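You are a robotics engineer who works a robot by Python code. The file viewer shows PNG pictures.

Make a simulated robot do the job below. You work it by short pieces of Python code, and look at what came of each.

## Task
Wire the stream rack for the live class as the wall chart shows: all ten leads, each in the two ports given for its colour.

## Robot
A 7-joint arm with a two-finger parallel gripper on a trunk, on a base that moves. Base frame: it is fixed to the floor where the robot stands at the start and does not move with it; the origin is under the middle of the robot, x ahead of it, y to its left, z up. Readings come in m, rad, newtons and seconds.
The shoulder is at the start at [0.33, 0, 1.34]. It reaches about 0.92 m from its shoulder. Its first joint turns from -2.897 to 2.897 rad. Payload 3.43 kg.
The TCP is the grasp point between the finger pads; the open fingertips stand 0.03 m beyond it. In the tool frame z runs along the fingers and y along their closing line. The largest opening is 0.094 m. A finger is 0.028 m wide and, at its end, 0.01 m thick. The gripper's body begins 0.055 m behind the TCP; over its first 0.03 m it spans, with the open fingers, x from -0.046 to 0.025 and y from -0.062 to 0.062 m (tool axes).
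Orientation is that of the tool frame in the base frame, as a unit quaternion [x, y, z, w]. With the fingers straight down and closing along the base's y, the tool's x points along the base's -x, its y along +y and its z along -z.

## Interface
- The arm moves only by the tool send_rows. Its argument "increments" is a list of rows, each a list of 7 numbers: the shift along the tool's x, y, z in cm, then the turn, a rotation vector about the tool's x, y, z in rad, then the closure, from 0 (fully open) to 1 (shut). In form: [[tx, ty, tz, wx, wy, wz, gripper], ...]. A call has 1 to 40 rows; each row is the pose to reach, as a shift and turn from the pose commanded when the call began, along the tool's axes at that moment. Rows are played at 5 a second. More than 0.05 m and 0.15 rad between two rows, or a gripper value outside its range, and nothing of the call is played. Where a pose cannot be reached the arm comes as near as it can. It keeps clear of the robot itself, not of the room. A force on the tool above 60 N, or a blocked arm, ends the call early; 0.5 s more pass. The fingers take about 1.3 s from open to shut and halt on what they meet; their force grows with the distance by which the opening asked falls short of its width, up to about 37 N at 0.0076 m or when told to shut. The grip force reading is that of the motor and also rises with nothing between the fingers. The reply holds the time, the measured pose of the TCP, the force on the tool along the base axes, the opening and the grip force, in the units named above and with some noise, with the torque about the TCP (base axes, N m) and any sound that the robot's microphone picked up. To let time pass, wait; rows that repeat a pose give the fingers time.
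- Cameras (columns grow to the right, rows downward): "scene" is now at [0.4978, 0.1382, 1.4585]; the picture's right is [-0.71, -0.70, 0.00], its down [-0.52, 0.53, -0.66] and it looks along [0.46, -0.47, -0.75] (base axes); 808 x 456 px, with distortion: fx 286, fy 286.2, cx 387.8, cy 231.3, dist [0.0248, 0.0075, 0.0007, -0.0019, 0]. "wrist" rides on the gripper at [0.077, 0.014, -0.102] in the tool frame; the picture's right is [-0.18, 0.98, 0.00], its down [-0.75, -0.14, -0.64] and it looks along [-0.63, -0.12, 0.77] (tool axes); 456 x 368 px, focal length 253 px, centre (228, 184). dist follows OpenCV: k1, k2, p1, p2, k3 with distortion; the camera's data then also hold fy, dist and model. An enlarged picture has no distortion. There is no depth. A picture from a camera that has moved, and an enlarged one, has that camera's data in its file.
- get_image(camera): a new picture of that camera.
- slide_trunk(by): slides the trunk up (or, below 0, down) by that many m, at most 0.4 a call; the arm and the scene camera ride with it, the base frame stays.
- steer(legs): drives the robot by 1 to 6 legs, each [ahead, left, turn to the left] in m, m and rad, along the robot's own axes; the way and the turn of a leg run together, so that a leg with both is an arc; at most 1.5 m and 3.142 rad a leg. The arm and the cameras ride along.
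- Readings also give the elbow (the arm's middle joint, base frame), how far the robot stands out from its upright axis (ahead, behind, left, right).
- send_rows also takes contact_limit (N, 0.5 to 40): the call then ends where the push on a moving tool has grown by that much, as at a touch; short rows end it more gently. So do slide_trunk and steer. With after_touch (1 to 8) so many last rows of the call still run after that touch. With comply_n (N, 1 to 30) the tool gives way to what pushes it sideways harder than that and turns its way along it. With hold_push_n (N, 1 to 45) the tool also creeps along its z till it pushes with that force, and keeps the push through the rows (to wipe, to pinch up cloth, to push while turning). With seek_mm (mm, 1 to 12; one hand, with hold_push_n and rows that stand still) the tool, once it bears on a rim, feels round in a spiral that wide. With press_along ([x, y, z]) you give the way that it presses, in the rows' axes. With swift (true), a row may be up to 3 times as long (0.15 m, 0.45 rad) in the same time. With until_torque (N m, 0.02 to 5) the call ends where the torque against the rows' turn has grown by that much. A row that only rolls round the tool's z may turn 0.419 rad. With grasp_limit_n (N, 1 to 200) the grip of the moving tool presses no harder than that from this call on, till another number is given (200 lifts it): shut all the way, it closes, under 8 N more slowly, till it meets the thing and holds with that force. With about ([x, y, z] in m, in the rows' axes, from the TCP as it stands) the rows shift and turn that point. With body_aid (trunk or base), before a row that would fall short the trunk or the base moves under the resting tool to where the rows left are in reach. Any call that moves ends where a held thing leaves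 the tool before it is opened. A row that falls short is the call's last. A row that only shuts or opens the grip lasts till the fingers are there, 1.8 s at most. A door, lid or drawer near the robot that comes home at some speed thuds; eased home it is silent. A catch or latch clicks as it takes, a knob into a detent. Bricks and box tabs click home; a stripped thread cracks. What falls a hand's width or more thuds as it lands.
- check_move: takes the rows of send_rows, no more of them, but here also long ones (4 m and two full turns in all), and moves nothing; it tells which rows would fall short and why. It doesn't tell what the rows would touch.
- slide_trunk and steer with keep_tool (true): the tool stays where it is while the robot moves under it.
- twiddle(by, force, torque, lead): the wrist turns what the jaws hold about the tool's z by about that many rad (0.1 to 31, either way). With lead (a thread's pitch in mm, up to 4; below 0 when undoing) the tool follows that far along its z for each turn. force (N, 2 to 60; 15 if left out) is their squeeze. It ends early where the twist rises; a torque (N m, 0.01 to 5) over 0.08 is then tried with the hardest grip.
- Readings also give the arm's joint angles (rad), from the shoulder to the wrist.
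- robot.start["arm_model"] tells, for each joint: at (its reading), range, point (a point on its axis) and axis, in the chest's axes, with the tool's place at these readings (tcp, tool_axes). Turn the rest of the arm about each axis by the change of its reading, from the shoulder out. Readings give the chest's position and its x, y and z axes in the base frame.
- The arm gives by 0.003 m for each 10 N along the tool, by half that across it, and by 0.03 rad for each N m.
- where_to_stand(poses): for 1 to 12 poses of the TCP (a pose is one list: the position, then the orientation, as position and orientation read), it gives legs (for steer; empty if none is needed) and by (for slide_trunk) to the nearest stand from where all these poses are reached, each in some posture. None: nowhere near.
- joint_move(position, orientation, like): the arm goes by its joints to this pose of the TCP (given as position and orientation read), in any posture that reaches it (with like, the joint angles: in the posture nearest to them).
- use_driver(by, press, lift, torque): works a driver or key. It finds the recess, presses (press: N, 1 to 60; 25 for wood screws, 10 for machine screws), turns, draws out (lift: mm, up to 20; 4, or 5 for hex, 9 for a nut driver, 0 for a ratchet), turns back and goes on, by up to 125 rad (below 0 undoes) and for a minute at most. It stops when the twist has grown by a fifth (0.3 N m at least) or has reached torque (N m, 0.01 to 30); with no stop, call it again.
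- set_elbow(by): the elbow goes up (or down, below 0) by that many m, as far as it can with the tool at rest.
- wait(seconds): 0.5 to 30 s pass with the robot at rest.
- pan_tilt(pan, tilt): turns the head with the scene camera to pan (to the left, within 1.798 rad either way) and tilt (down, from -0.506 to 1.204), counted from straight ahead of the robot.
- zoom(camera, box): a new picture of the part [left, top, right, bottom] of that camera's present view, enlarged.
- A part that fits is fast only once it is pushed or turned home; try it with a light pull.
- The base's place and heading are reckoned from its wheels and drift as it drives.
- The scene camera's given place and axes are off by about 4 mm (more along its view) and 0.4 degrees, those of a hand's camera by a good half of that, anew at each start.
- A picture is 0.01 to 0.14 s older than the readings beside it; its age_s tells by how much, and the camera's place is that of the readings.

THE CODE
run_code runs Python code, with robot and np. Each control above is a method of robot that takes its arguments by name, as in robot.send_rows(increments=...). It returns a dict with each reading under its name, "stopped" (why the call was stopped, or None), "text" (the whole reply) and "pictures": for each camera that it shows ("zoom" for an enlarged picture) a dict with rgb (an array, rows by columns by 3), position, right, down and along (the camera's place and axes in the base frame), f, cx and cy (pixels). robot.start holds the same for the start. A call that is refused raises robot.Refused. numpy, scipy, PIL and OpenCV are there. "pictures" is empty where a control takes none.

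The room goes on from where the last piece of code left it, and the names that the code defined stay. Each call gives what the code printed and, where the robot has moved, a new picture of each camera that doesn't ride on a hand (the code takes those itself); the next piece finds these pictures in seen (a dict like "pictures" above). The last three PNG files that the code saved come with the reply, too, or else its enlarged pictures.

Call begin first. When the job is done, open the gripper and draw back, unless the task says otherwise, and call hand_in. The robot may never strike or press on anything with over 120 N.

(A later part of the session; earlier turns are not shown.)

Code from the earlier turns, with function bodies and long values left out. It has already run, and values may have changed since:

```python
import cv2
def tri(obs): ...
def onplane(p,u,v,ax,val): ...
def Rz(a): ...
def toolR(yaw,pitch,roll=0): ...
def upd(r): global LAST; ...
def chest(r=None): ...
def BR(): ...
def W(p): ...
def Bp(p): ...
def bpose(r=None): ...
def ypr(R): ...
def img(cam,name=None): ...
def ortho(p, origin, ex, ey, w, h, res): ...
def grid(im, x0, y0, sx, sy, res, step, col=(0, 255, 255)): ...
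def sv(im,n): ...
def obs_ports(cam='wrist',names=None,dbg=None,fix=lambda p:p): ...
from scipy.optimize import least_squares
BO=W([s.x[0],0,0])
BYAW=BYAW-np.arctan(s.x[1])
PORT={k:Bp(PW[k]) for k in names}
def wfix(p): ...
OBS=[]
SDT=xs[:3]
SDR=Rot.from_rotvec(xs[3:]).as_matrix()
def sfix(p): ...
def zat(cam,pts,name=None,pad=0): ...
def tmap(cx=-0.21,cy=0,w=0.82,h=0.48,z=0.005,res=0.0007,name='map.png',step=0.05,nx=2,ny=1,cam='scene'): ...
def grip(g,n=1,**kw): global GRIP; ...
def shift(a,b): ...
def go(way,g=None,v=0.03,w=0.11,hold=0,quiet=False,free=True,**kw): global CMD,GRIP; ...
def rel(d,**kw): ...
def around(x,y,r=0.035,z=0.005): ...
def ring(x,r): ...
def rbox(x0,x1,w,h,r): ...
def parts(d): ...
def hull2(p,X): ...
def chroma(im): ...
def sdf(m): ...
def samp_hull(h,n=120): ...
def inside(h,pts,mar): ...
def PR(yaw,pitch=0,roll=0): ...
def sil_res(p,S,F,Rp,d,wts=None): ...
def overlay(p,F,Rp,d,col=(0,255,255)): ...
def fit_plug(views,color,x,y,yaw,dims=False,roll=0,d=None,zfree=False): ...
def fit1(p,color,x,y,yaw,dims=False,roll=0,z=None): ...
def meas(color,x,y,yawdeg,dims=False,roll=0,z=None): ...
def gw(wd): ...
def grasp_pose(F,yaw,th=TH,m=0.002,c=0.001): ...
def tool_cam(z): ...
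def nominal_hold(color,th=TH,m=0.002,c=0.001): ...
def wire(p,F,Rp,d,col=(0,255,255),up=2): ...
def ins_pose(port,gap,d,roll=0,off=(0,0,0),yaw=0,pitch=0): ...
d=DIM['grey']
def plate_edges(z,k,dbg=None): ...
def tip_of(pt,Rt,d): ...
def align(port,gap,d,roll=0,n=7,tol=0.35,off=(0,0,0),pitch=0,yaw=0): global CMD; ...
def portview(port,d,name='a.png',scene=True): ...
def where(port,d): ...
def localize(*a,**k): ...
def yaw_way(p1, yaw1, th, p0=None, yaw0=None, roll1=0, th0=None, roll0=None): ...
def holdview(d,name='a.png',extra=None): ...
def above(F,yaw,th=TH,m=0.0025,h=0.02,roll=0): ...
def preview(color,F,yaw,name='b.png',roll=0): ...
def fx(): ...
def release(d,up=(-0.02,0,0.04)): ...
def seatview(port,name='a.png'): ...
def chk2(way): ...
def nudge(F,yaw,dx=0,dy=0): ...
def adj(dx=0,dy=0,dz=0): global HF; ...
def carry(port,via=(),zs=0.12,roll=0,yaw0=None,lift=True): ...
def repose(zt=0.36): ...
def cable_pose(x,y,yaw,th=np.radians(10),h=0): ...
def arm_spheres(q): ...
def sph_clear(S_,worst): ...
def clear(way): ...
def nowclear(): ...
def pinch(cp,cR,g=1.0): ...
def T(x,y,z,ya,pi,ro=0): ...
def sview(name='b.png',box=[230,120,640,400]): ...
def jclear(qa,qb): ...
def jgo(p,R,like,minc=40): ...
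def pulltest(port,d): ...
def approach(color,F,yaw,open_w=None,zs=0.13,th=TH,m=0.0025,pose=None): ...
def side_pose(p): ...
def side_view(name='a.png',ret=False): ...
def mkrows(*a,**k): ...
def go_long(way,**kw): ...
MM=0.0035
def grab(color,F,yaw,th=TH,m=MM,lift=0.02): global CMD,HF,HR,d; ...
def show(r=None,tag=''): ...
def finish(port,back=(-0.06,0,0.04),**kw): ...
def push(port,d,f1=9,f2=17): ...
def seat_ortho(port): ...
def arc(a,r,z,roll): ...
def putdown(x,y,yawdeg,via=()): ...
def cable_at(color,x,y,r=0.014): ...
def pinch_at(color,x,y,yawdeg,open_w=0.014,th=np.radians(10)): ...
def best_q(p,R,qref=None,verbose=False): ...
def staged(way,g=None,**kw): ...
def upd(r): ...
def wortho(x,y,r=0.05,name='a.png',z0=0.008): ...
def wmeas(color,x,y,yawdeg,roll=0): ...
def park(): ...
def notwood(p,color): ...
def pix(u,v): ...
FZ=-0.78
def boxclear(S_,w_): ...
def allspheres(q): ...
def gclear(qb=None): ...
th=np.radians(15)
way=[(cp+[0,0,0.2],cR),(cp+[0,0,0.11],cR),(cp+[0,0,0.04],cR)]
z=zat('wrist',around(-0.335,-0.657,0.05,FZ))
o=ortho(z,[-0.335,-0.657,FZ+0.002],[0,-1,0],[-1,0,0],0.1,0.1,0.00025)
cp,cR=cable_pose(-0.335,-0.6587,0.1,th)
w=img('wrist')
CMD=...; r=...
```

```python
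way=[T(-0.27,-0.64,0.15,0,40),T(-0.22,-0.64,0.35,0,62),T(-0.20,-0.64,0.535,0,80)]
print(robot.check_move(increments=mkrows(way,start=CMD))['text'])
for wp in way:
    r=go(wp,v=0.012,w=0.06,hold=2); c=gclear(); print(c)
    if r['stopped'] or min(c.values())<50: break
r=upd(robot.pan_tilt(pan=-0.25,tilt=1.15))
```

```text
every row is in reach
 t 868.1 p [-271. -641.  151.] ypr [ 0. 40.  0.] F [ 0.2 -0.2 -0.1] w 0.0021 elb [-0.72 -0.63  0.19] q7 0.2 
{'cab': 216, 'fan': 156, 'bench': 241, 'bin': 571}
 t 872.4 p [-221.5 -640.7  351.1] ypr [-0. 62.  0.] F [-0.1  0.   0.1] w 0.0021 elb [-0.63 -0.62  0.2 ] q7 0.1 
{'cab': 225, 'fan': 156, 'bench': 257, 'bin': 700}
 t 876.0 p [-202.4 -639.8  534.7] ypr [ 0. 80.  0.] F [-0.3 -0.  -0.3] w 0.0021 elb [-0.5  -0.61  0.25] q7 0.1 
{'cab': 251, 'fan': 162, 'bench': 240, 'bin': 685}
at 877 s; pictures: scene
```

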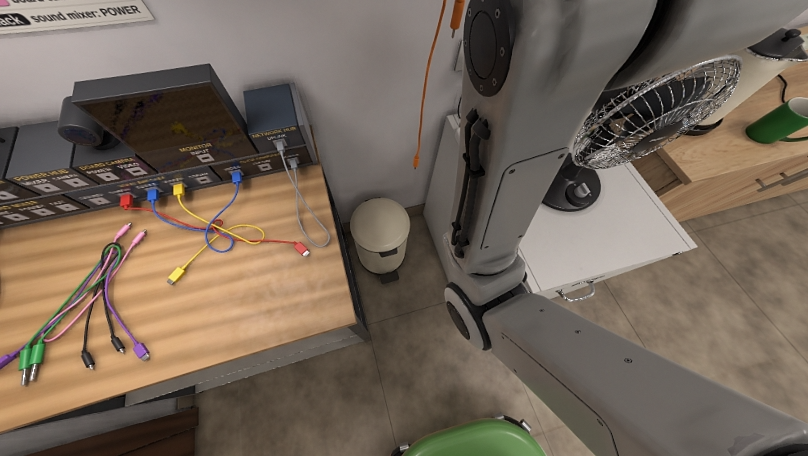

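```python
s_=sfix(img('scene')); tipz=onplane(s_,416,170,1,-0.64); print(tipz)
if tipz[2]<0.045: rel([0,0,0.045-tipz[2]],v=0.01)
r=upd(robot.steer(legs=[[0,0.585,0]])); print(r['stopped'],r['robot x, y, heading'])
CMD=list(bpose()); show(); print(Bp(chest()[0]))
```

```text
[-0.1489 -0.64    0.0859]
None [0.2403, -0.0465, -0.148]
 t 881.0 p [-183.6  -46.2  534.1] ypr [-0. 80.  0.] F [0.5 0.3 0.3] w 0.0021 elb [-0.48 -0.01  0.25] q7 0.1 
[-0.6848 -0.0337  0.5609]
at 881 s; pictures: scene
```

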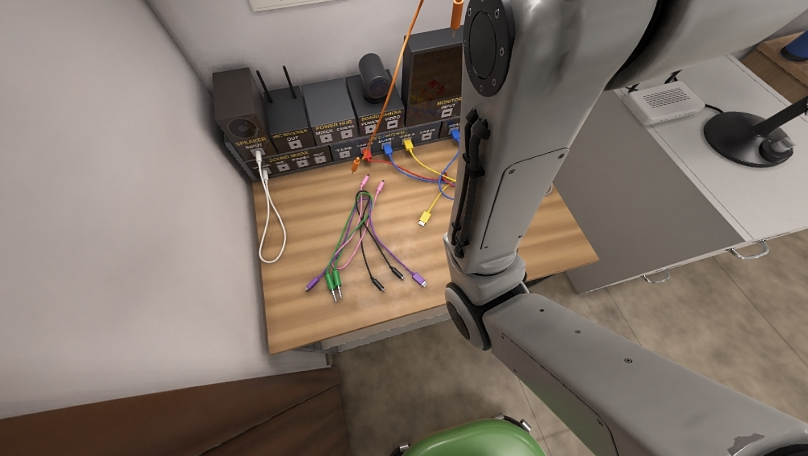

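```python
rel([-0.03,0,0],v=0.006,quiet=True)
r=upd(robot.steer(legs=[[0.055,-0.015,0]])); CMD=list(bpose()); r=upd(robot.wait(seconds=8)); show(); print(Bp(chest()[0]))
zz=zat('scene',[[0,y,z] for y in(-0.05,0.36) for z in(0,0.14)])
sv(grid(ortho(zz,[0,0.15,0.07],[0,-1,0],[0,0,-1],0.44,0.16,0.0005),0.15,0.07,-1,-1,0.0005,0.05),'a.png')
```

```text
t 895.5 p [-160.   -62.1  534.8] ypr [-0. 80.  0.] F [ 0.  -0.  -0.4] w 0.0021 elb [-0.43  0.03  0.26] q7 -0.1 
[-0.6305 -0.0514  0.5601]
at 896 s; pictures: scene, a.png
```

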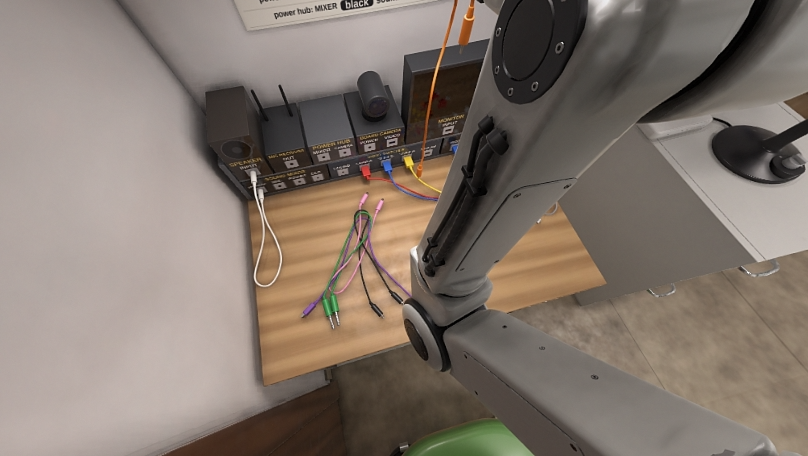

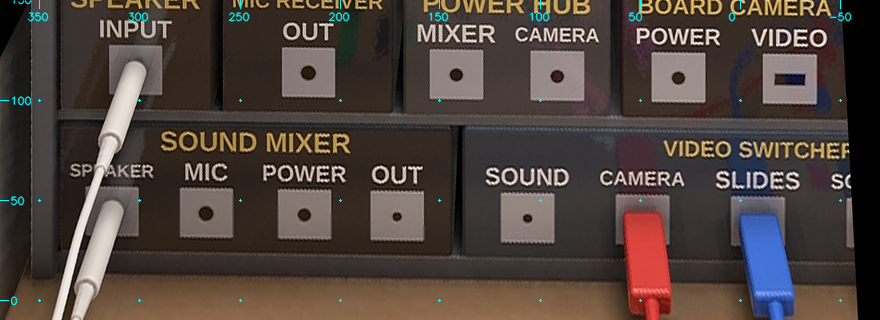

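```python
def reframe(names_):
    global OBS,BO,BYAW,CMD
    OBS=[]; out=obs_ports('scene',names=names_,fix=sfix); print(list(out))
    def res(x):
        o_=[]
        for o in OBS:
            X=Rz(x[2])@PORT[o['k']]+[x[0],x[1],0]; c=(o['R']@SDR).T@(X-o['pos']-o['R']@SDT); o_+=list((c[:2]/c[2]-o['d'])*c[2]*1000)
        return np.array(o_)
    s=least_squares(res,np.zeros(3),x_scale=0.001,loss='soft_l1',f_scale=0.3); print('shift',s.x*1000,'rms',np.sqrt(np.mean(s.fun**2)))
    pw,Rw=W(CMD[0]),BR()@CMD[1]
    BO=W([s.x[0],s.x[1],0]); BYAW+=s.x[2]; CMD=[Bp(pw),BR().T@Rw]
    sv(np.zeros((4,4,3),np.uint8),'z.png')
reframe(['mixMIC','mixPOW','mixOUT','swSND','micOUT','hubMIX','hubCAM','camPOW','camVID'])
show()
way=[T(-0.15,0.08,0.535,15,80),T(-0.13,0.20,0.52,30,80)]
if chk2(way): staged(way,v=0.008)
r=upd(robot.wait(seconds=5))
z=zat('scene',around(-0.12,0.2,0.12),'a.png')
```

```text
['mixMIC', 'mixPOW', 'mixOUT', 'swSND', 'micOUT', 'hubMIX', 'hubCAM', 'camPOW', 'camVID']
shift [  3.678   -6.3168 -11.3045] rms 0.03407049201330204
 t 895.5 p [-163.1  -57.7  534.8] ypr [ 0. 80.  0.] F [ 0.  -0.  -0.4] w 0.0021 elb [-0.44  0.03  0.26] q7 -0.1 
chk: every row is in reach {'table': 429, 'wall': 152, 'rack': 299, 'atable': 176, 'awall': 180, 'arack': 360}
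 t 903.1 p [-130.4  200.6  518.5] ypr [30. 80.  0.] F [1.2 0.8 0.5] w 0.0022 elb [-0.46  0.09  0.26] q7 -0.0 
{'table': 179, 'wall': 178, 'rack': 377}
at 908 s; pictures: scene, a.png
```

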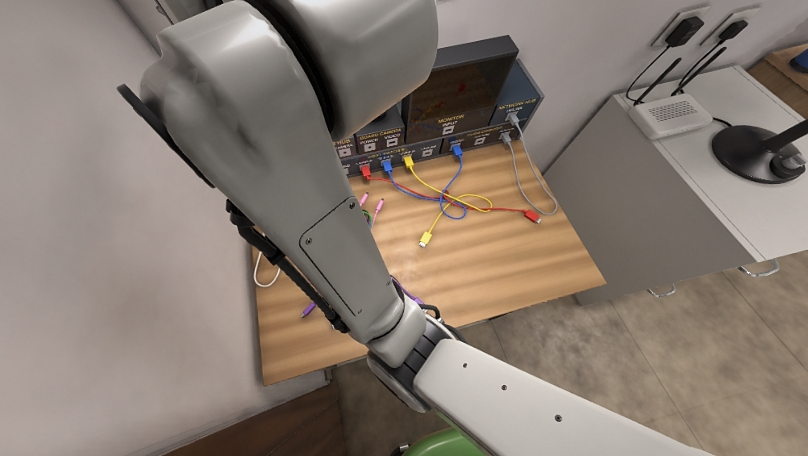

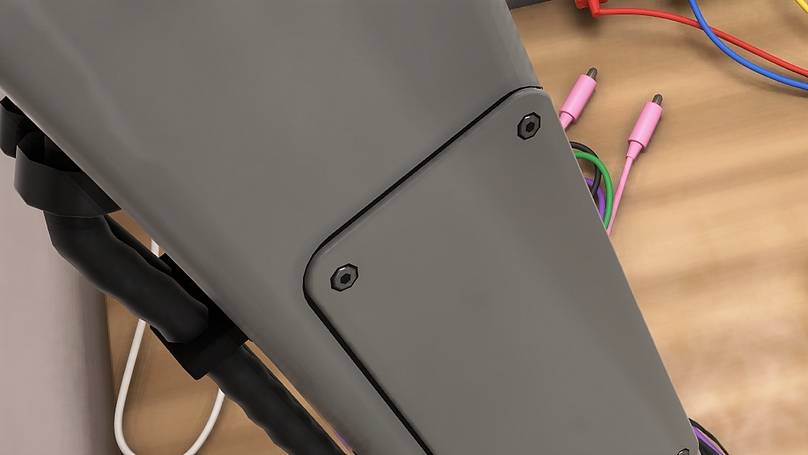

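```python
print(LAST['joint angles']); repose(0.45); print(nowclear())
r=upd(robot.wait(seconds=4))
z=zat('scene',around(-0.12,0.2,0.12),'a.png')
```

```text
[-0.735, 0.527, 0.113, 2.281, -0.101, -1.408, -0.021]
 t 913.1 p [-130.5  200.2  518.9] ypr [30. 80.  0.] F [-0.1  0.8 -0.9] w 0.0022 elb [-0.32 -0.23  0.47] q7 1.4 
{'table': 386, 'wall': 228, 'rack': 281}
at 917 s; pictures: scene, a.png
```

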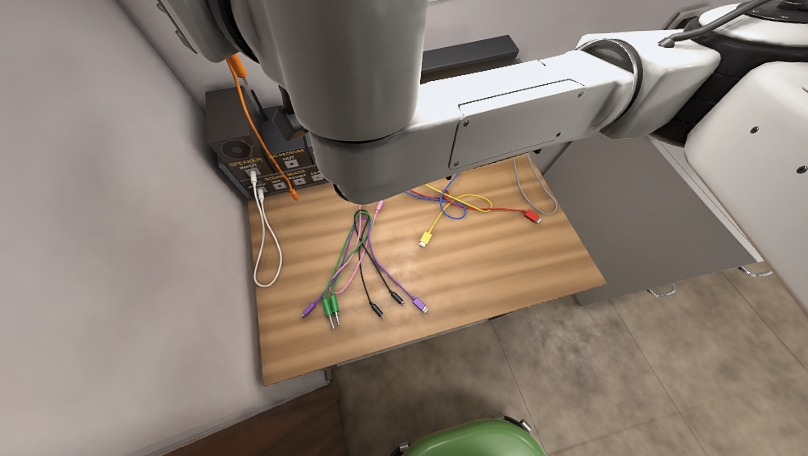

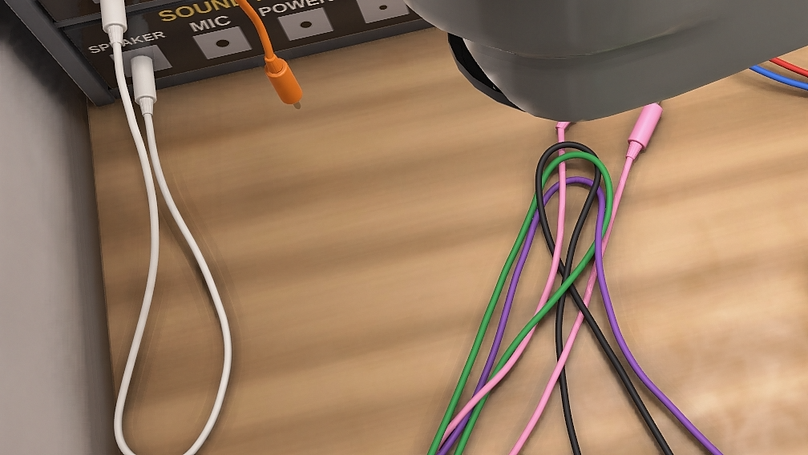

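```python
way=[T(-0.15,0.195,0.48,35,80),T(-0.16,0.19,0.44,40,75),T(-0.19,0.15,0.36,45,62),T(-0.23,0.09,0.26,50,45),T(-0.27,0.02,0.17,60,28),T(-0.30,-0.04,0.10,68,18),T(-0.315,-0.09,0.042,75,15)]
if chk2(way) and staged(way,v=0.008,w=0.05):
    z=zat('scene',[[x,y,0] for x in(-0.44,-0.02) for y in(-0.35,0.33)],'a.png')
```

```text
chk: every row is in reach {'table': 82, 'wall': 154, 'rack': 210, 'atable': 182, 'awall': 231, 'arack': 264}
 t 936.0 p [-314.6  -89.3   41.8] ypr [75. 15. -0.] F [-0.9  0.2 -0.6] w 0.0019 elb [-0.5  -0.37  0.43] q7 -0.1 
{'table': 183, 'wall': 454, 'rack': 271}
at 936 s; pictures: scene, a.png
```

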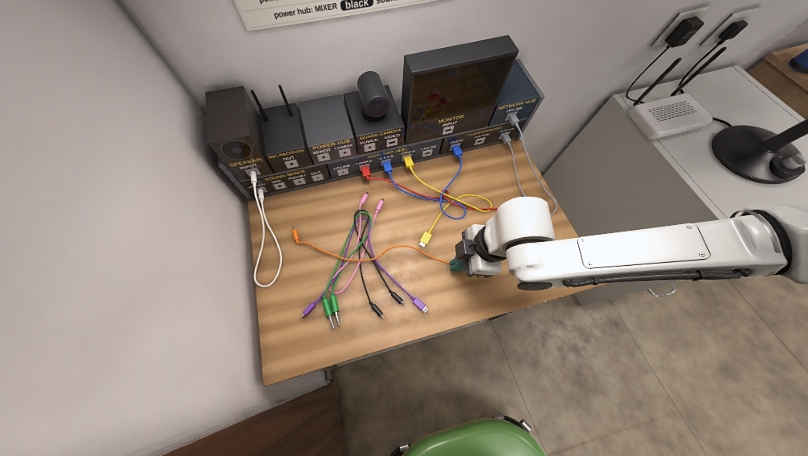

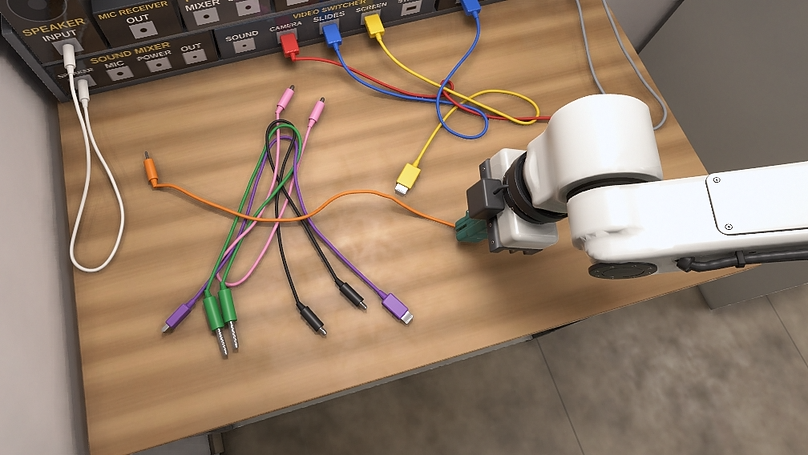

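```python
rel([0,0,-0.006],quiet=True,contact_limit=3); grip(gw(0.018)); rel([0,0,0.09],v=0.012,quiet=True)
PARK=([-0.31,-0.42,0.22],toolR(-0.5,0.3))
park(); upd(robot.wait(seconds=3))
reframe(['mixMIC','mixPOW','mixOUT','swSND','micOUT','hubMIX','hubCAM','camPOW','camVID','swSTR','pcCAP','monIN'])
tmap(res=0.0009);
```

```text
t 937.7 p [-314.1  -90.1   35.9] ypr [75. 15. -0.] F [ 0.1 -0.3  0.2] w 0.0176 elb [-0.5  -0.37  0.41] q7 -0.1 
jgo [ 1.84  1.36 -1.92  2.13  0.96 -1.21  0.91] 0.0 {'table': 87, 'wall': 448, 'rack': 232, 'ymin': -494}
 t 941.6 p [-309.3 -421.1  220.6] ypr [-29.  17.  -0.] F [0.6 0.1 0.3] w 0.0176 elb [-0.7  -0.4   0.46] q7 0.9 
['mixMIC', 'mixPOW', 'mixOUT', 'swSND', 'micOUT', 'hubMIX', 'hubCAM', 'camPOW', 'camVID', 'swSTR', 'pcCAP', 'monIN']
shift [-0.0062  0.1055 -0.0387] rms 0.03899056447148009
at 945 s; pictures: scene, map.png
```

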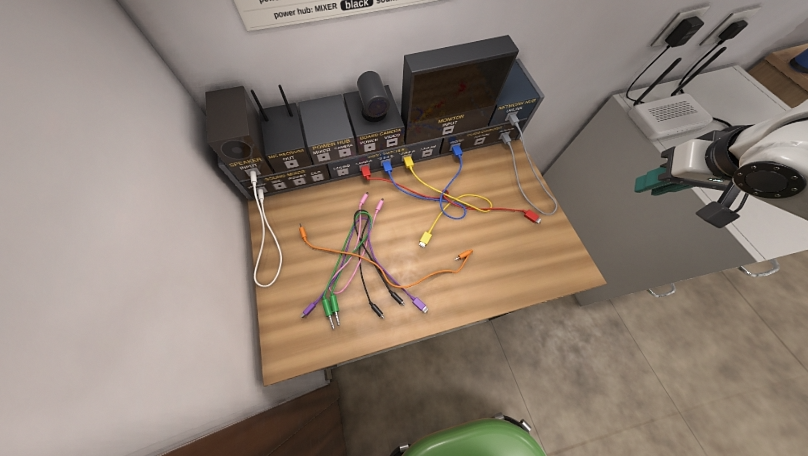

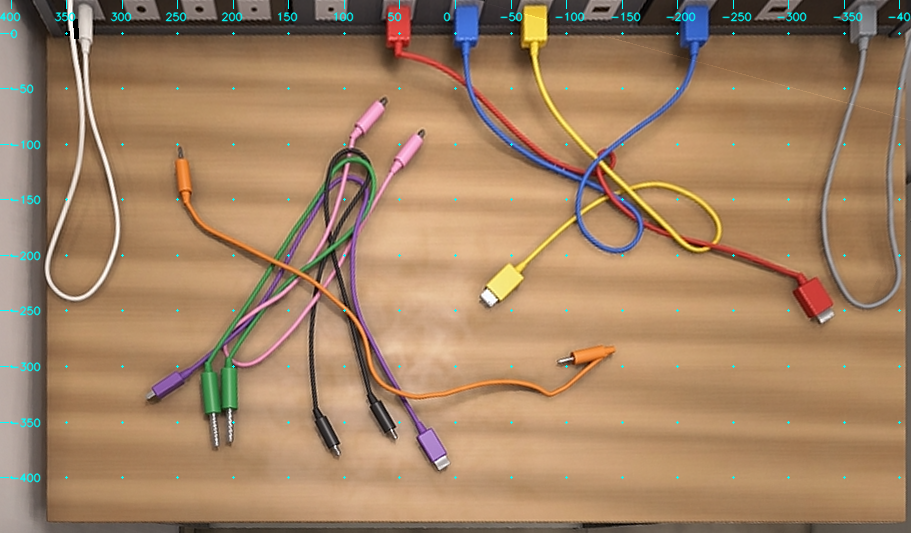

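```python
F,yaw,im=meas('orange',-113,246,5); sv(im,'b.png')
if approach('orange',F,yaw,open_w=0.024,m=MM): print(nowclear()); grab('orange',F,yaw)
```

```text
orange [-116.7  246.3    6. ] 6.6 err 0.18 
jgo [ 0.21  1.12 -1.95  1.72  0.54 -1.32  1.66] 0.0 {'table': 92, 'wall': 72, 'rack': 53, 'ymin': -489}
 t 948.7 p [-145.7  245.4  129.3] ypr [ 7. 28. -0.] F [-0.7 -0.3  0.5] w 0.0176 elb [-0.32 -0.1   0.37] q7 1.6 
chk: every row is in reach {'table': 84, 'wall': 72, 'rack': 146, 'atable': 154, 'awall': 94, 'arack': 184}
 t 950.4 p [-148.   245.9   53.7] ypr [ 7. 28. -0.] F [-0.  -0.1 -0. ] w 0.0239 elb [-0.34 -0.07  0.34] q7 1.6 
{'table': 154, 'wall': 93, 'rack': 186}
 t 953.9 p [-146.5  244.    33.2] ypr [ 7. 28. -0.] F [-0.8 -0.   0.9] w 0.0239 elb [-0.34 -0.07  0.32] q7 1.6 STOP
touch at 0.1 mm
 t 954.8 p [-146.1  243.8   33.2] ypr [ 7. 28. -0.] F [-0.1  0.   1.7] w 0.0102 elb [-0.34 -0.07  0.32] q7 1.6 
px/mm 10.5
at 956 s; pictures: scene, b.png, a.png
```

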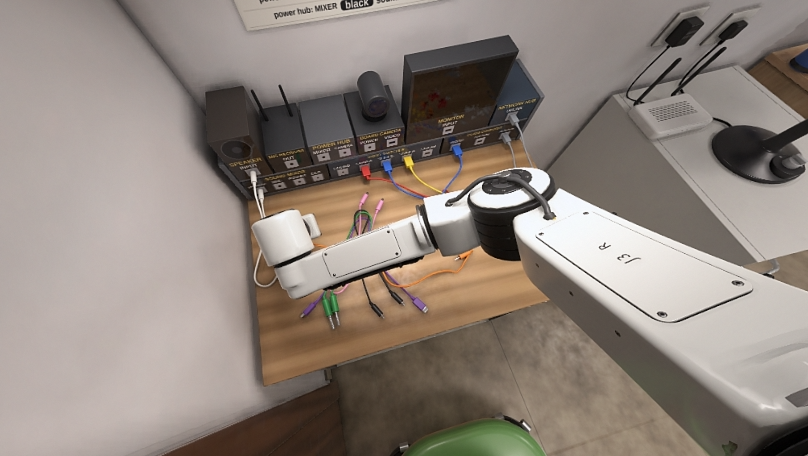

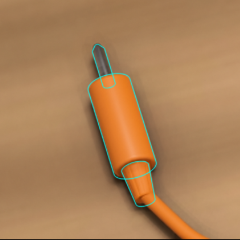

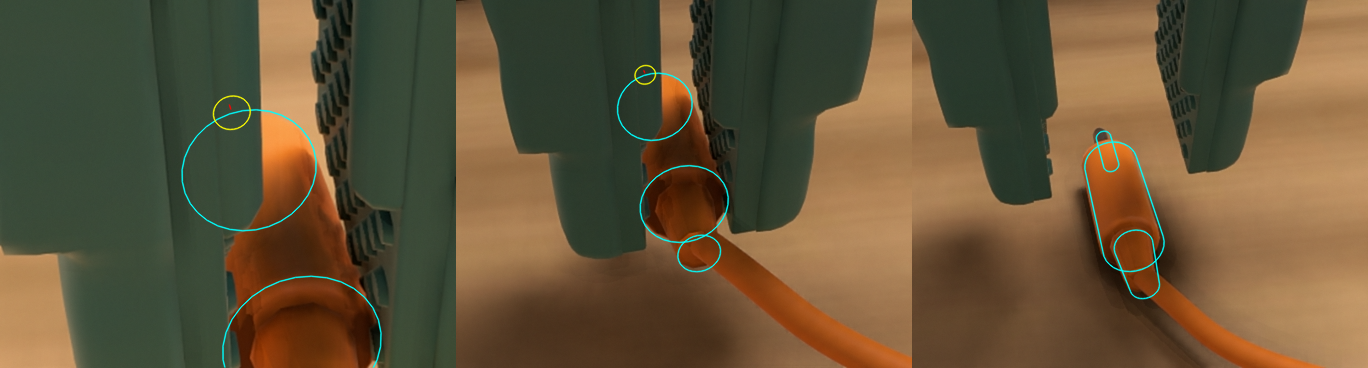

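```python
adj(-0.3,0,0)
if carry('mixOUT',zs=0.075):
    print(nowclear())
    if align('mixOUT',0.003,d,n=9,tol=0.35): finish('mixOUT')
```

```text
chk: every row is in reach {'table': 87, 'wall': 72, 'rack': 55, 'atable': 157, 'awall': 93, 'arack': 93}
 t 958.3 p [-55.1 179.   59.1] ypr [-0. 28.  1.] F [ 0.  -0.2 -0. ] w 0.0102 elb [-0.33 -0.09  0.35] q7 1.5 
{'table': 160, 'wall': 148, 'rack': 93}
  err [-9.58 -0.9  -1.76] [-0.39 -0.2   0.1 ] (75, 80)
  err [ 0.65 -0.75  0.27] [0.04 0.01 0.07] (76, 81)
  err [ 0.15  0.26 -0.29] [ 0.02 -0.09  0.15] (76, 82)
  tip [-2.85  0.26 -0.29] [-0.1 27.9 -0. ] (76, 82)
  tip [ 6.3   0.16 -0.03] [-0.3 27.8 -0.2] (77, 81)
 t 969.5 p [-29.2 180.6  61.1] ypr [-0. 27. -0.] F [-1.5 -0.8 -0.8] w 0.0102 elb [-0.32 -0.07  0.36] q7 1.4 STOP
   >> heard: snap
  tip [13.05  0.07 -0.47] [-0.3 27.5 -0. ] (77, 81)
snap True depth 13.0 of 13.5
  tip [13.05  0.12 -0.36] [ 0.1 27.5 -0.2] (78, 81)
  tip [13.02  0.06  0.06] [ 0.2 28.  -0.2] (77, 81)
pull [ 2.4 -0.2 -0.7] moved -0.03
 t 974.4 p [-31.2 179.1  61.8] ypr [-0. 28. -0.] F [ 0.5  0.3 -0.2] w 0.02 elb [-0.32 -0.07  0.35] q7 1.4 
jgo [ 1.84  1.36 -1.92  2.13  0.96 -1.2   0.9 ] 0.0 {'table': 162, 'wall': 203, 'rack': 108, 'ymin': -489}
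 t 981.2 p [-310.  -420.2  220.1] ypr [-28.  17.   0.] F [-0.3  0.6  0.1] w 0.02 elb [-0.7  -0.41  0.48] q7 0.9
at 981 s; pictures: scene, a.png, map.png
```

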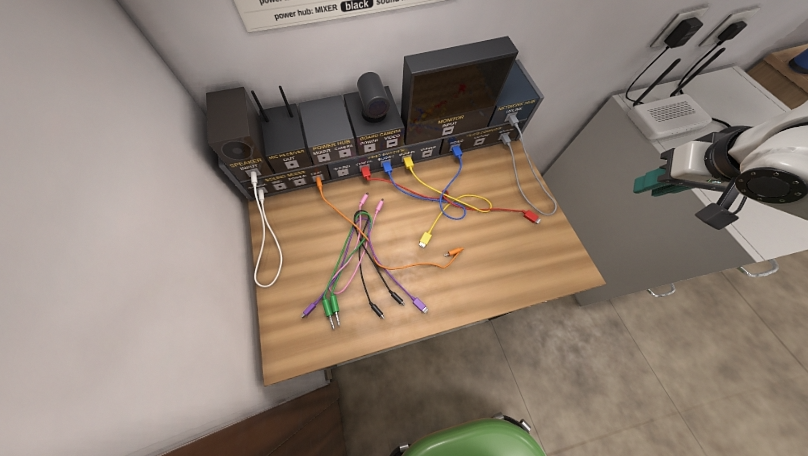

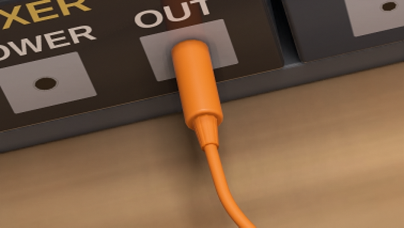

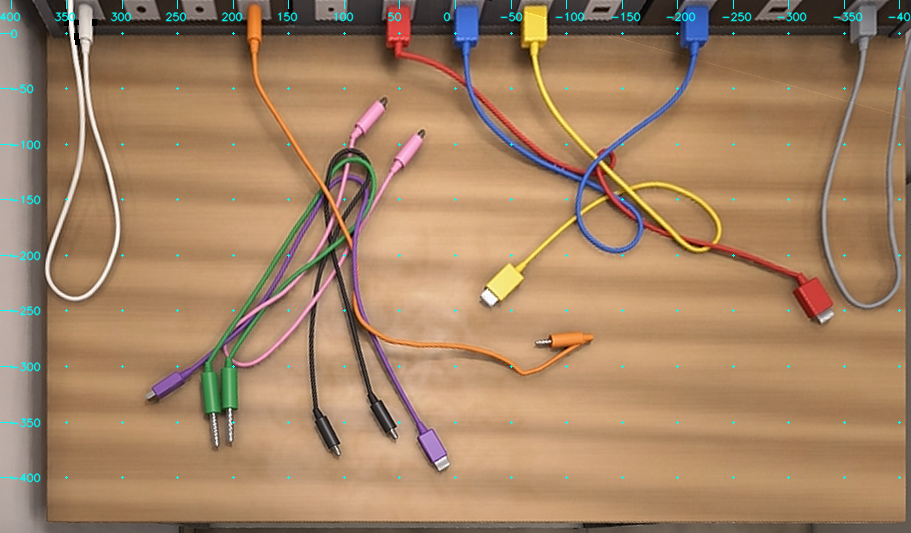

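```python
if pinch_at('orange',-0.285,-0.012,-100):
    y_=np.degrees(ypr(CMD[1])[0])
    way=[(CMD[0]+[0,-0.01,0.05],CMD[1]),T(-0.27,-0.04,0.16,y_,10),T(-0.25,-0.02,0.215,-50,15),T(-0.205,0.015,0.225,0,15)]
    if chk2(way): staged(way,v=0.008,w=0.06)
    upd(robot.wait(seconds=3)); z=zat('scene',around(-0.2,0.02,0.13),'a.png')
    w=img('wrist'); sv(w['rgb'][::-1,::-1],'b.png')
```

```text
cable -283.1 -12.4 -101
jgo [ 1.02  0.79 -1.94  2.19  0.71 -1.94  2.96] 0.0 {'table': 90, 'wall': 276, 'rack': 176, 'ymin': -490}
 t 984.3 p [-282.4  -15.   129. ] ypr [-101.   10.    0.] F [-0.1  0.2  0.4] w 0.02 elb [-0.47 -0.26  0.29] q7 3.0 
chk: every row is in reach {'table': 93, 'wall': 276, 'rack': 208, 'atable': 196, 'awall': 290, 'arack': 218}
 t 986.0 p [-283.4  -16.1   52.8] ypr [-101.   10.   -0.] F [ 0.1  0.  -0. ] w 0.0142 elb [-0.49 -0.25  0.28] q7 2.9 
 t 989.5 p [-282.   -14.8   32. ] ypr [-101.   10.   -0.] F [-0.7  0.4  1.2] w 0.0141 elb [-0.51 -0.23  0.26] q7 2.8 STOP
touch at 0.0 mm
 t 990.4 p [-281.7  -14.8   32. ] ypr [-101.   10.   -0.] F [-0.  -0.3  1. ] w 0.0033 elb [-0.51 -0.23  0.26] q7 2.8 
chk: every row is in reach {'table': 80, 'wall': 277, 'rack': 193, 'atable': 180, 'awall': 286, 'arack': 212}
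 t 1001.7 p [-205.    14.   225.9] ypr [-0. 15. -0.] F [0.4 0.2 0.3] w 0.0033 elb [-0.37 -0.31  0.48] q7 1.6 
{'table': 356, 'wall': 312, 'rack': 259}
at 1005 s; pictures: scene, a.png, b.png
```

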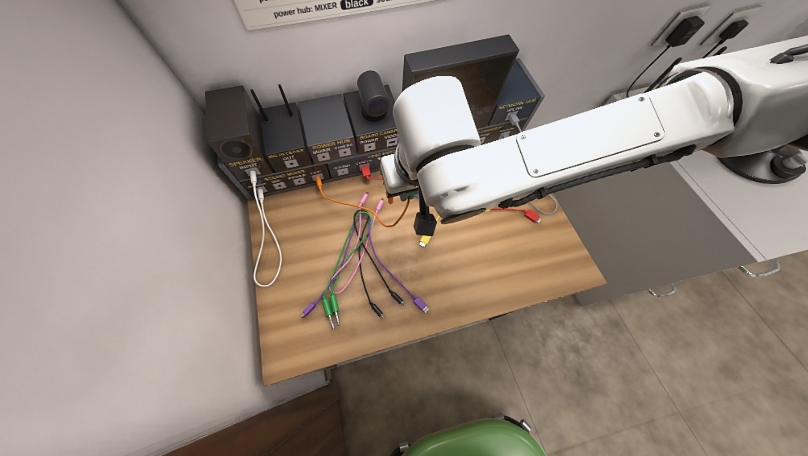

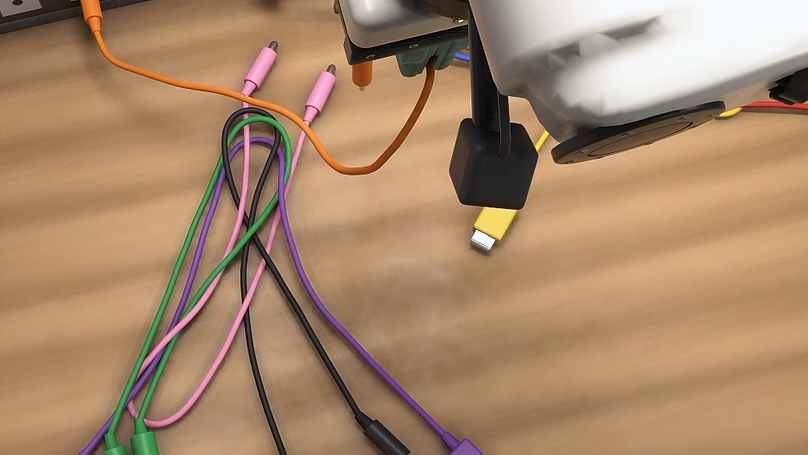

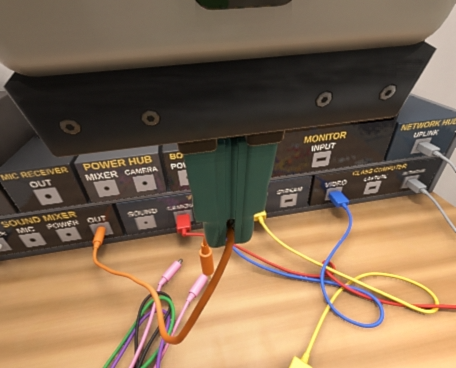

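```python
w=wfix(w); tp_,e=tri([(z,362,90),(w,456-208,368-277)]); print(tp_,e)
p0=CMD[0]+np.r_[np.array([-0.165,0.015])-tp_[:2],0]; zt=CMD[0][2]-tp_[2]; R_=CMD[1]
way=[(np.r_[p0[:2],zt+0.01],R_),(np.array([p0[0]-0.012,p0[1],zt-0.008]),R_),(np.array([p0[0]-0.05,p0[1],zt-0.04]),R_),(np.array([p0[0]-0.10,p0[1],0.07]),R_),(np.array([p0[0]-0.13,p0[1],0.038]),R_)]
print([np.round(a[0],3) for a in way])
if chk2(way) and staged(way,v=0.006):
    grip(gw(0.018)); rel([0,0,0.09],v=0.012,quiet=True); park(); upd(robot.wait(seconds=3)); tmap(res=0.0009)
```

```text
[-0.1576  0.0283  0.0911] [0.0004, 0.0004]
[array([-0.212,  0.002,  0.144]), array([-0.224,  0.002,  0.126]), array([-0.262,  0.002,  0.094]), array([-0.312,  0.002,  0.07 ]), array([-0.342,  0.002,  0.038])]
chk: every row is in reach {'table': 78, 'wall': 299, 'rack': 189, 'atable': 170, 'awall': 314, 'arack': 212}
 t 1015.5 p [-334.2    5.5   39.7] ypr [-0. 17.  1.] F [21.2 11.   0.3] w 0.0027 elb [-0.48 -0.31  0.34] q7 1.6 
{'table': 169, 'wall': 322, 'rack': 336}
 t 1017.8 p [-328.     6.2   42.5] ypr [-2. 18.  1.] F [3.1 1.2 0.1] w 0.0177 elb [-0.48 -0.31  0.34] q7 1.7 STOP
   >> out of reach, approached as far as the arm can: row 1 (row 1: joint 3 at its end (1 is at the shoulder); short by 0.0 m and 0.052 rad)
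jgo [ 1.83  1.36 -1.92  2.13  0.96 -1.2   0.9 ] 0.0 {'table': 88, 'wall': 311, 'rack': 250, 'ymin': -487}
 t 1023.0 p [-310.2 -419.6  220.4] ypr [-29.  17.  -0.] F [-0.2  0.2  1.1] w 0.0178 elb [-0.7  -0.4   0.46] q7 0.9
at 1026 s; pictures: scene, map.png
```

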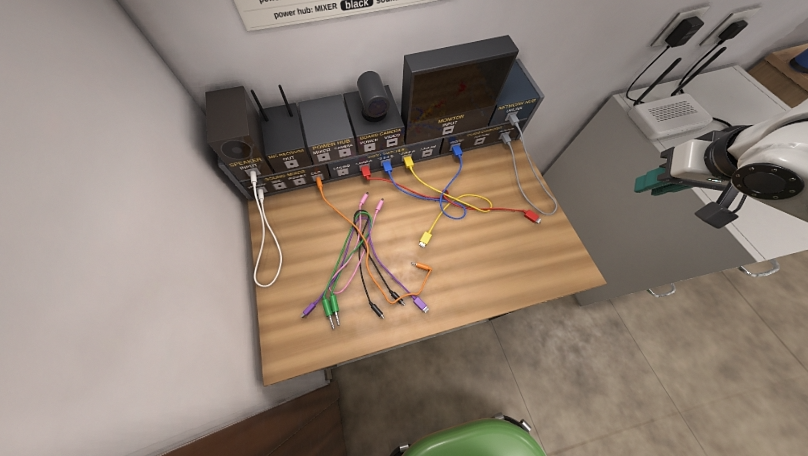

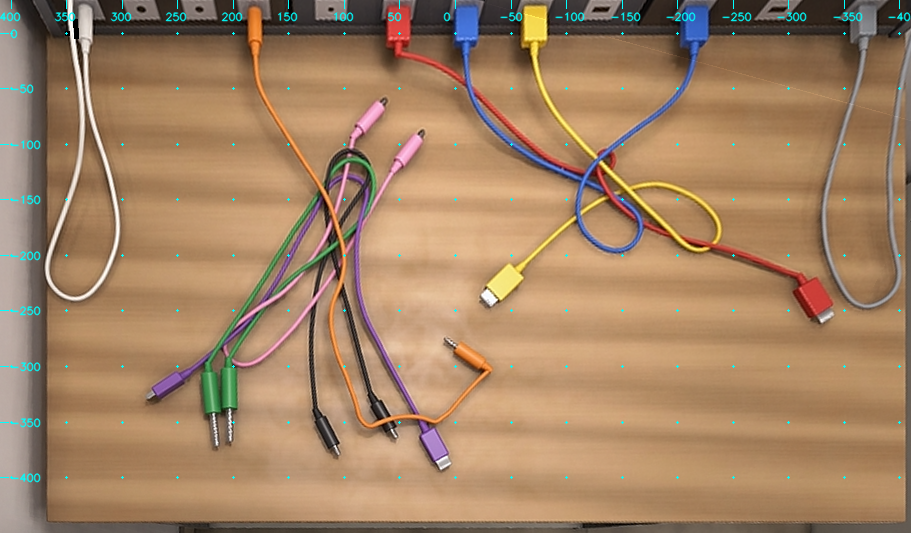

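```python
sv(seat_ortho('mixOUT'),'c.png')
F,yaw,im=meas('orange',-283,-1,55); sv(np.hstack([cv2.resize(im,(300,300)),seat_ortho('mixOUT')]),'b.png')
if approach('orange',F,yaw,open_w=0.024,m=MM): print(nowclear()); grab('orange',F,yaw)
import os; os.remove('c.png')
```

```text
orange [-282.8   -0.8    6. ] 54.8 err 0.75 
jgo [ 1.41  1.12 -2.34  2.36  0.58 -0.96  0.27] 0.0 {'table': 92, 'wall': 379, 'rack': 231, 'ymin': -484}
 t 1028.4 p [-301.5  -24.5  129.7] ypr [55. 28.  0.] F [ 0.1 -0.9 -0.1] w 0.0178 elb [-0.56 -0.37  0.37] q7 0.3 
chk: every row is in reach {'table': 84, 'wall': 383, 'rack': 255, 'atable': 176, 'awall': 411, 'arack': 298}
 t 1030.0 p [-300.4  -26.9   52. ] ypr [55. 28.  0.] F [0.3 0.2 0.3] w 0.0239 elb [-0.57 -0.35  0.34] q7 0.2 
{'table': 176, 'wall': 411, 'rack': 297}
 t 1034.2 p [-301.   -23.8   32.4] ypr [55. 28.  0.] F [-0.3  0.3  1.2] w 0.0239 elb [-0.57 -0.34  0.33] q7 0.2 STOP
touch at -0.7 mm
 t 1035.1 p [-301.   -24.    32.4] ypr [55. 28.  0.] F [-0.6  0.1  1.1] w 0.0107 elb [-0.57 -0.34  0.33] q7 0.2 
px/mm 10.5
at 1036 s; pictures: scene, b.png, a.png
```

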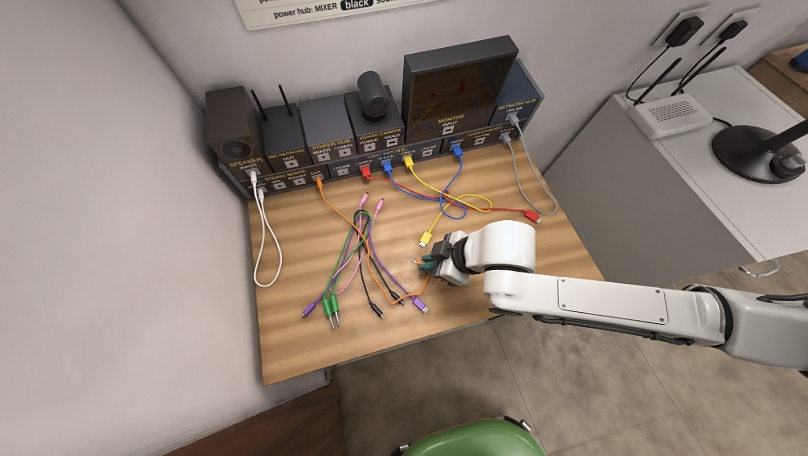

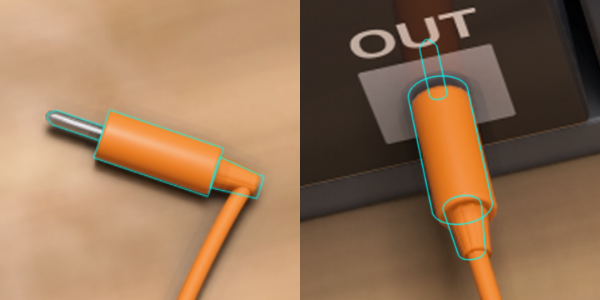

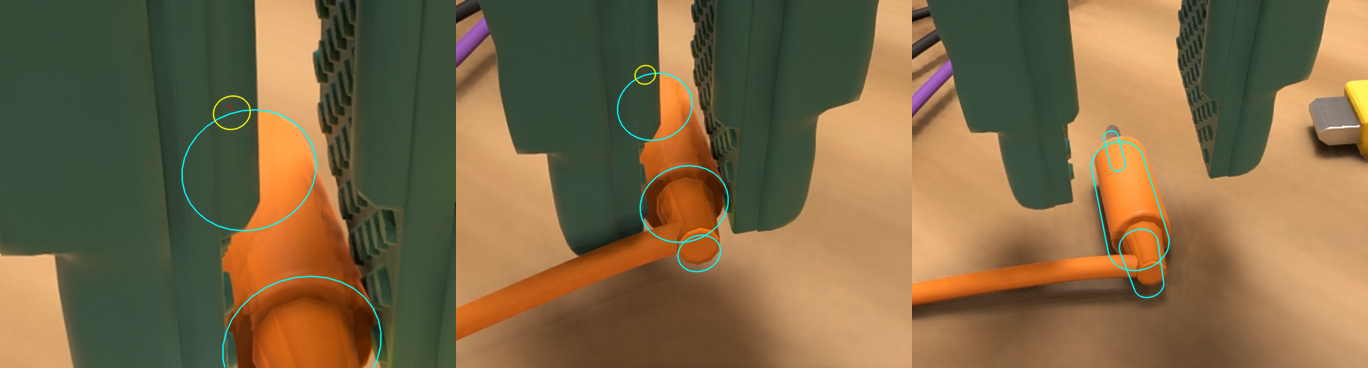

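```python
p=robot.get_image(camera='scene')
from PIL import Image
Image.fromarray(p['pictures']['scene']['rgb']).resize((1616,912)).save('s.png')
```

```text
at 1036 s; pictures: s.png
```

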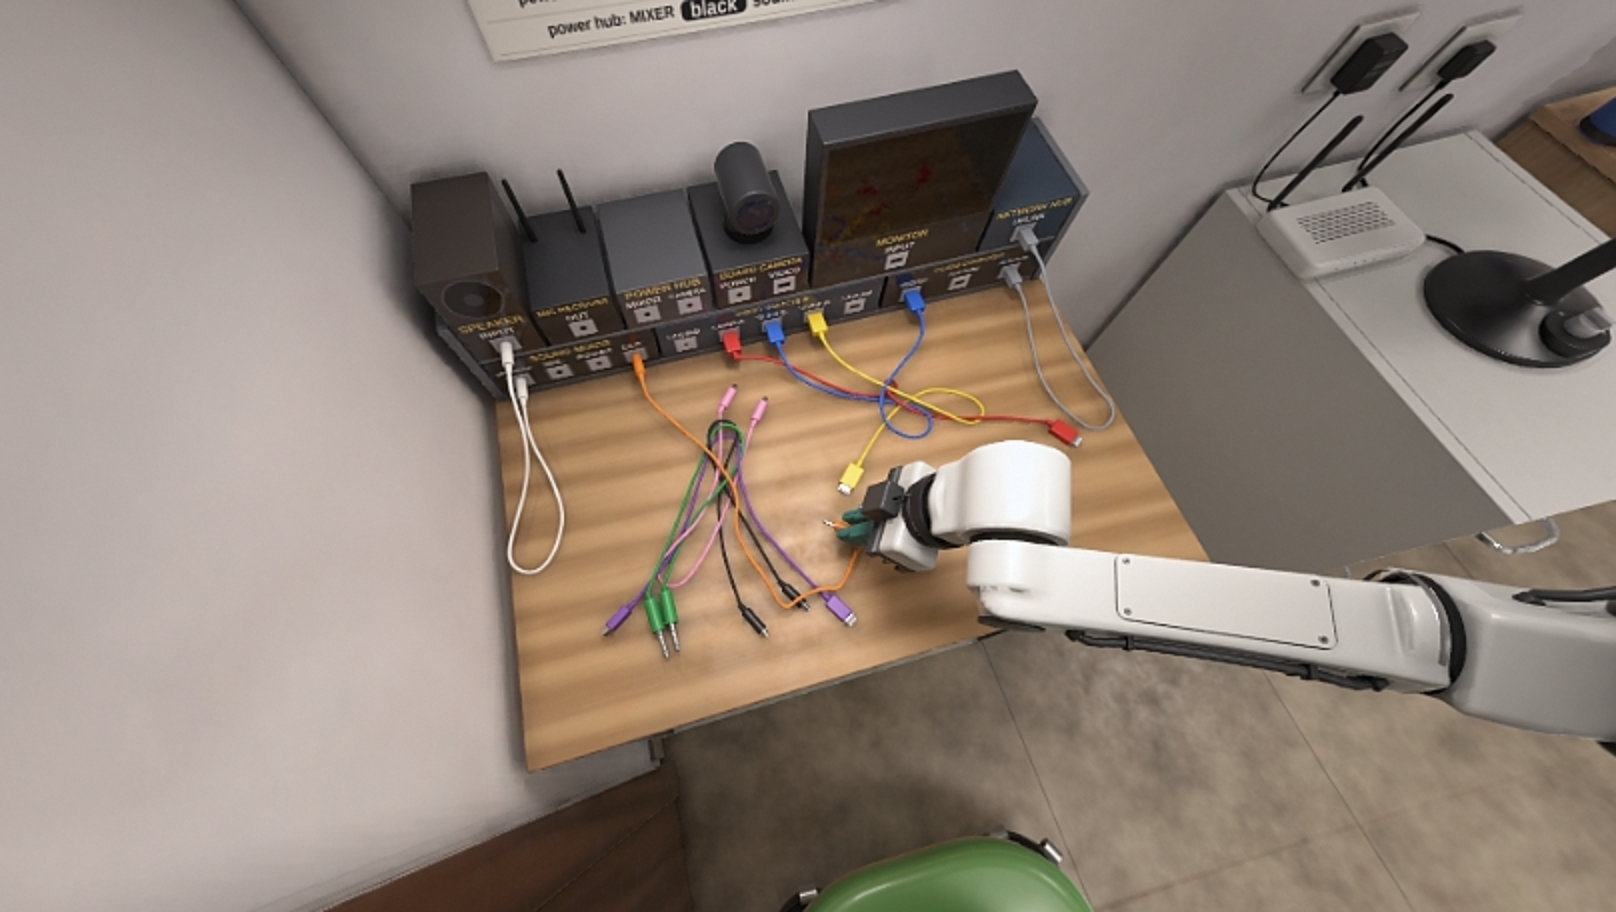

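```python
way=[T(-0.28,0.0,0.12,45,28),T(-0.22,0.08,0.2,25,28),T(-0.19,0.2,0.24,10,28)]
if chk2(way):
    staged(way,contact_limit=4)
sv(img('scene')['rgb'],'s.png')
```

```text
chk: every row is in reach {'table': 94, 'wall': 118, 'rack': 195, 'atable': 185, 'awall': 137, 'arack': 268}
 t 1050.8 p [-190.3  199.2  243.2] ypr [11. 28.  0.] F [ 1.2  0.1 -0.5] w 0.0107 elb [-0.38 -0.11  0.29] q7 1.2 
{'table': 210, 'wall': 140, 'rack': 281}
at 1051 s; pictures: scene, s.png
```

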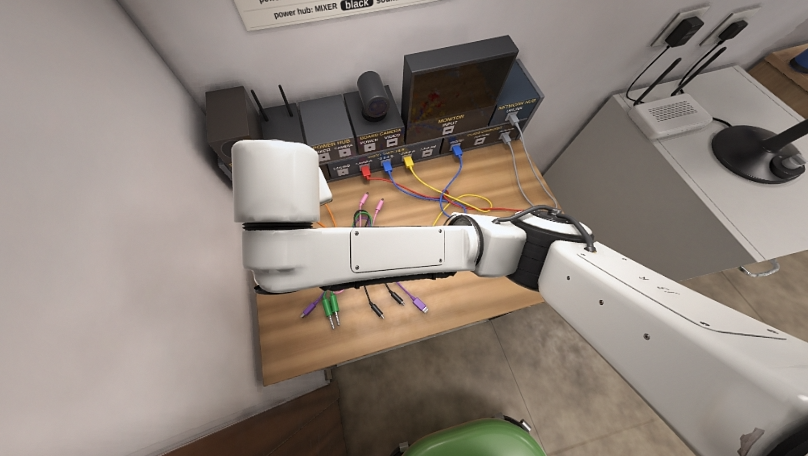

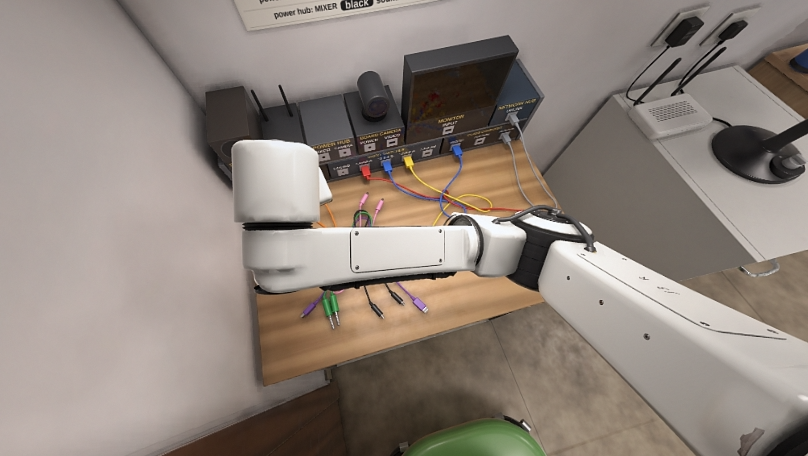

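```python
w0=img('wrist')['rgb'][::-1,::-1]
way=[T(-0.17,0.24,0.2,5,28),T(-0.15,0.22,0.12,0,28)]
if chk2(way):
    staged(way,contact_limit=4)
w1=img('wrist')['rgb'][::-1,::-1]
sv(np.hstack([w0,w1]),'a.png')
```

```text
chk: every row is in reach {'table': 151, 'wall': 75, 'rack': 150, 'atable': 192, 'awall': 91, 'arack': 196}
 t 1057.8 p [-152.4  220.2  120.8] ypr [ 0. 28.  0.] F [ 0.3  0.4 -0.2] w 0.0107 elb [-0.4  -0.08  0.27] q7 1.3 
{'table': 192, 'wall': 100, 'rack': 199}
at 1058 s; pictures: scene, a.png
```

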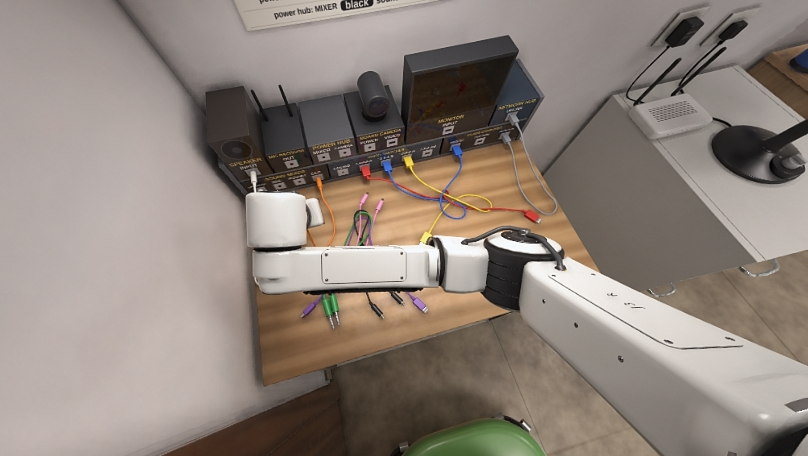

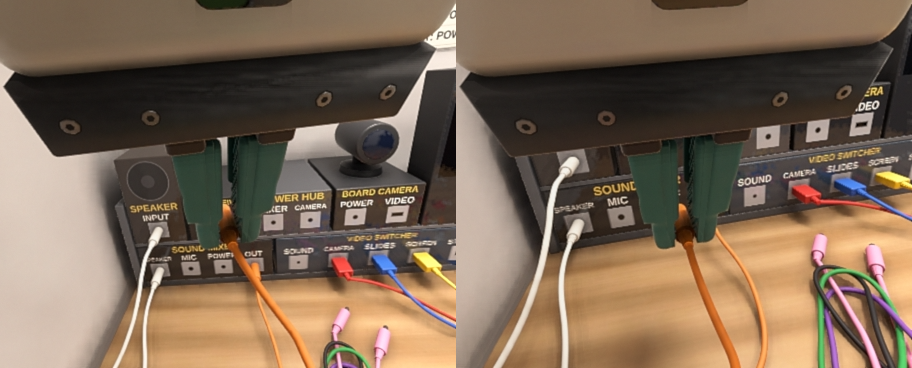

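```python
ok=carry('swSND',via=[(-0.11,0.17,0.09,0)],lift=False)
print(ok)
if ok:
    print(align('swSND',0.003,d,n=9,tol=0.35)); portview('swSND',d)
```

```text
chk: every row is in reach {'table': 92, 'wall': 92, 'rack': 55, 'atable': 164, 'awall': 100, 'arack': 94}
 t 1060.8 p [-54.9 112.7  61.8] ypr [ 0. 28. -0.] F [ 0.1  0.3 -0.2] w 0.0107 elb [-0.39 -0.13  0.29] q7 1.1 
True
  err [-9.76 -0.11  2.01] [ 0.06  0.21 -0.18] (50, 54)
  err [-0.7   0.49 -0.79] [ 0.07  0.09 -0.21] (62, 55)
  err [ 0.28  0.15 -0.27] [ 0.12  0.13 -0.16] (61, 56)
True
tip [-2.72  0.16 -0.27] (61, 56)
at 1063 s; pictures: scene, a.png
```

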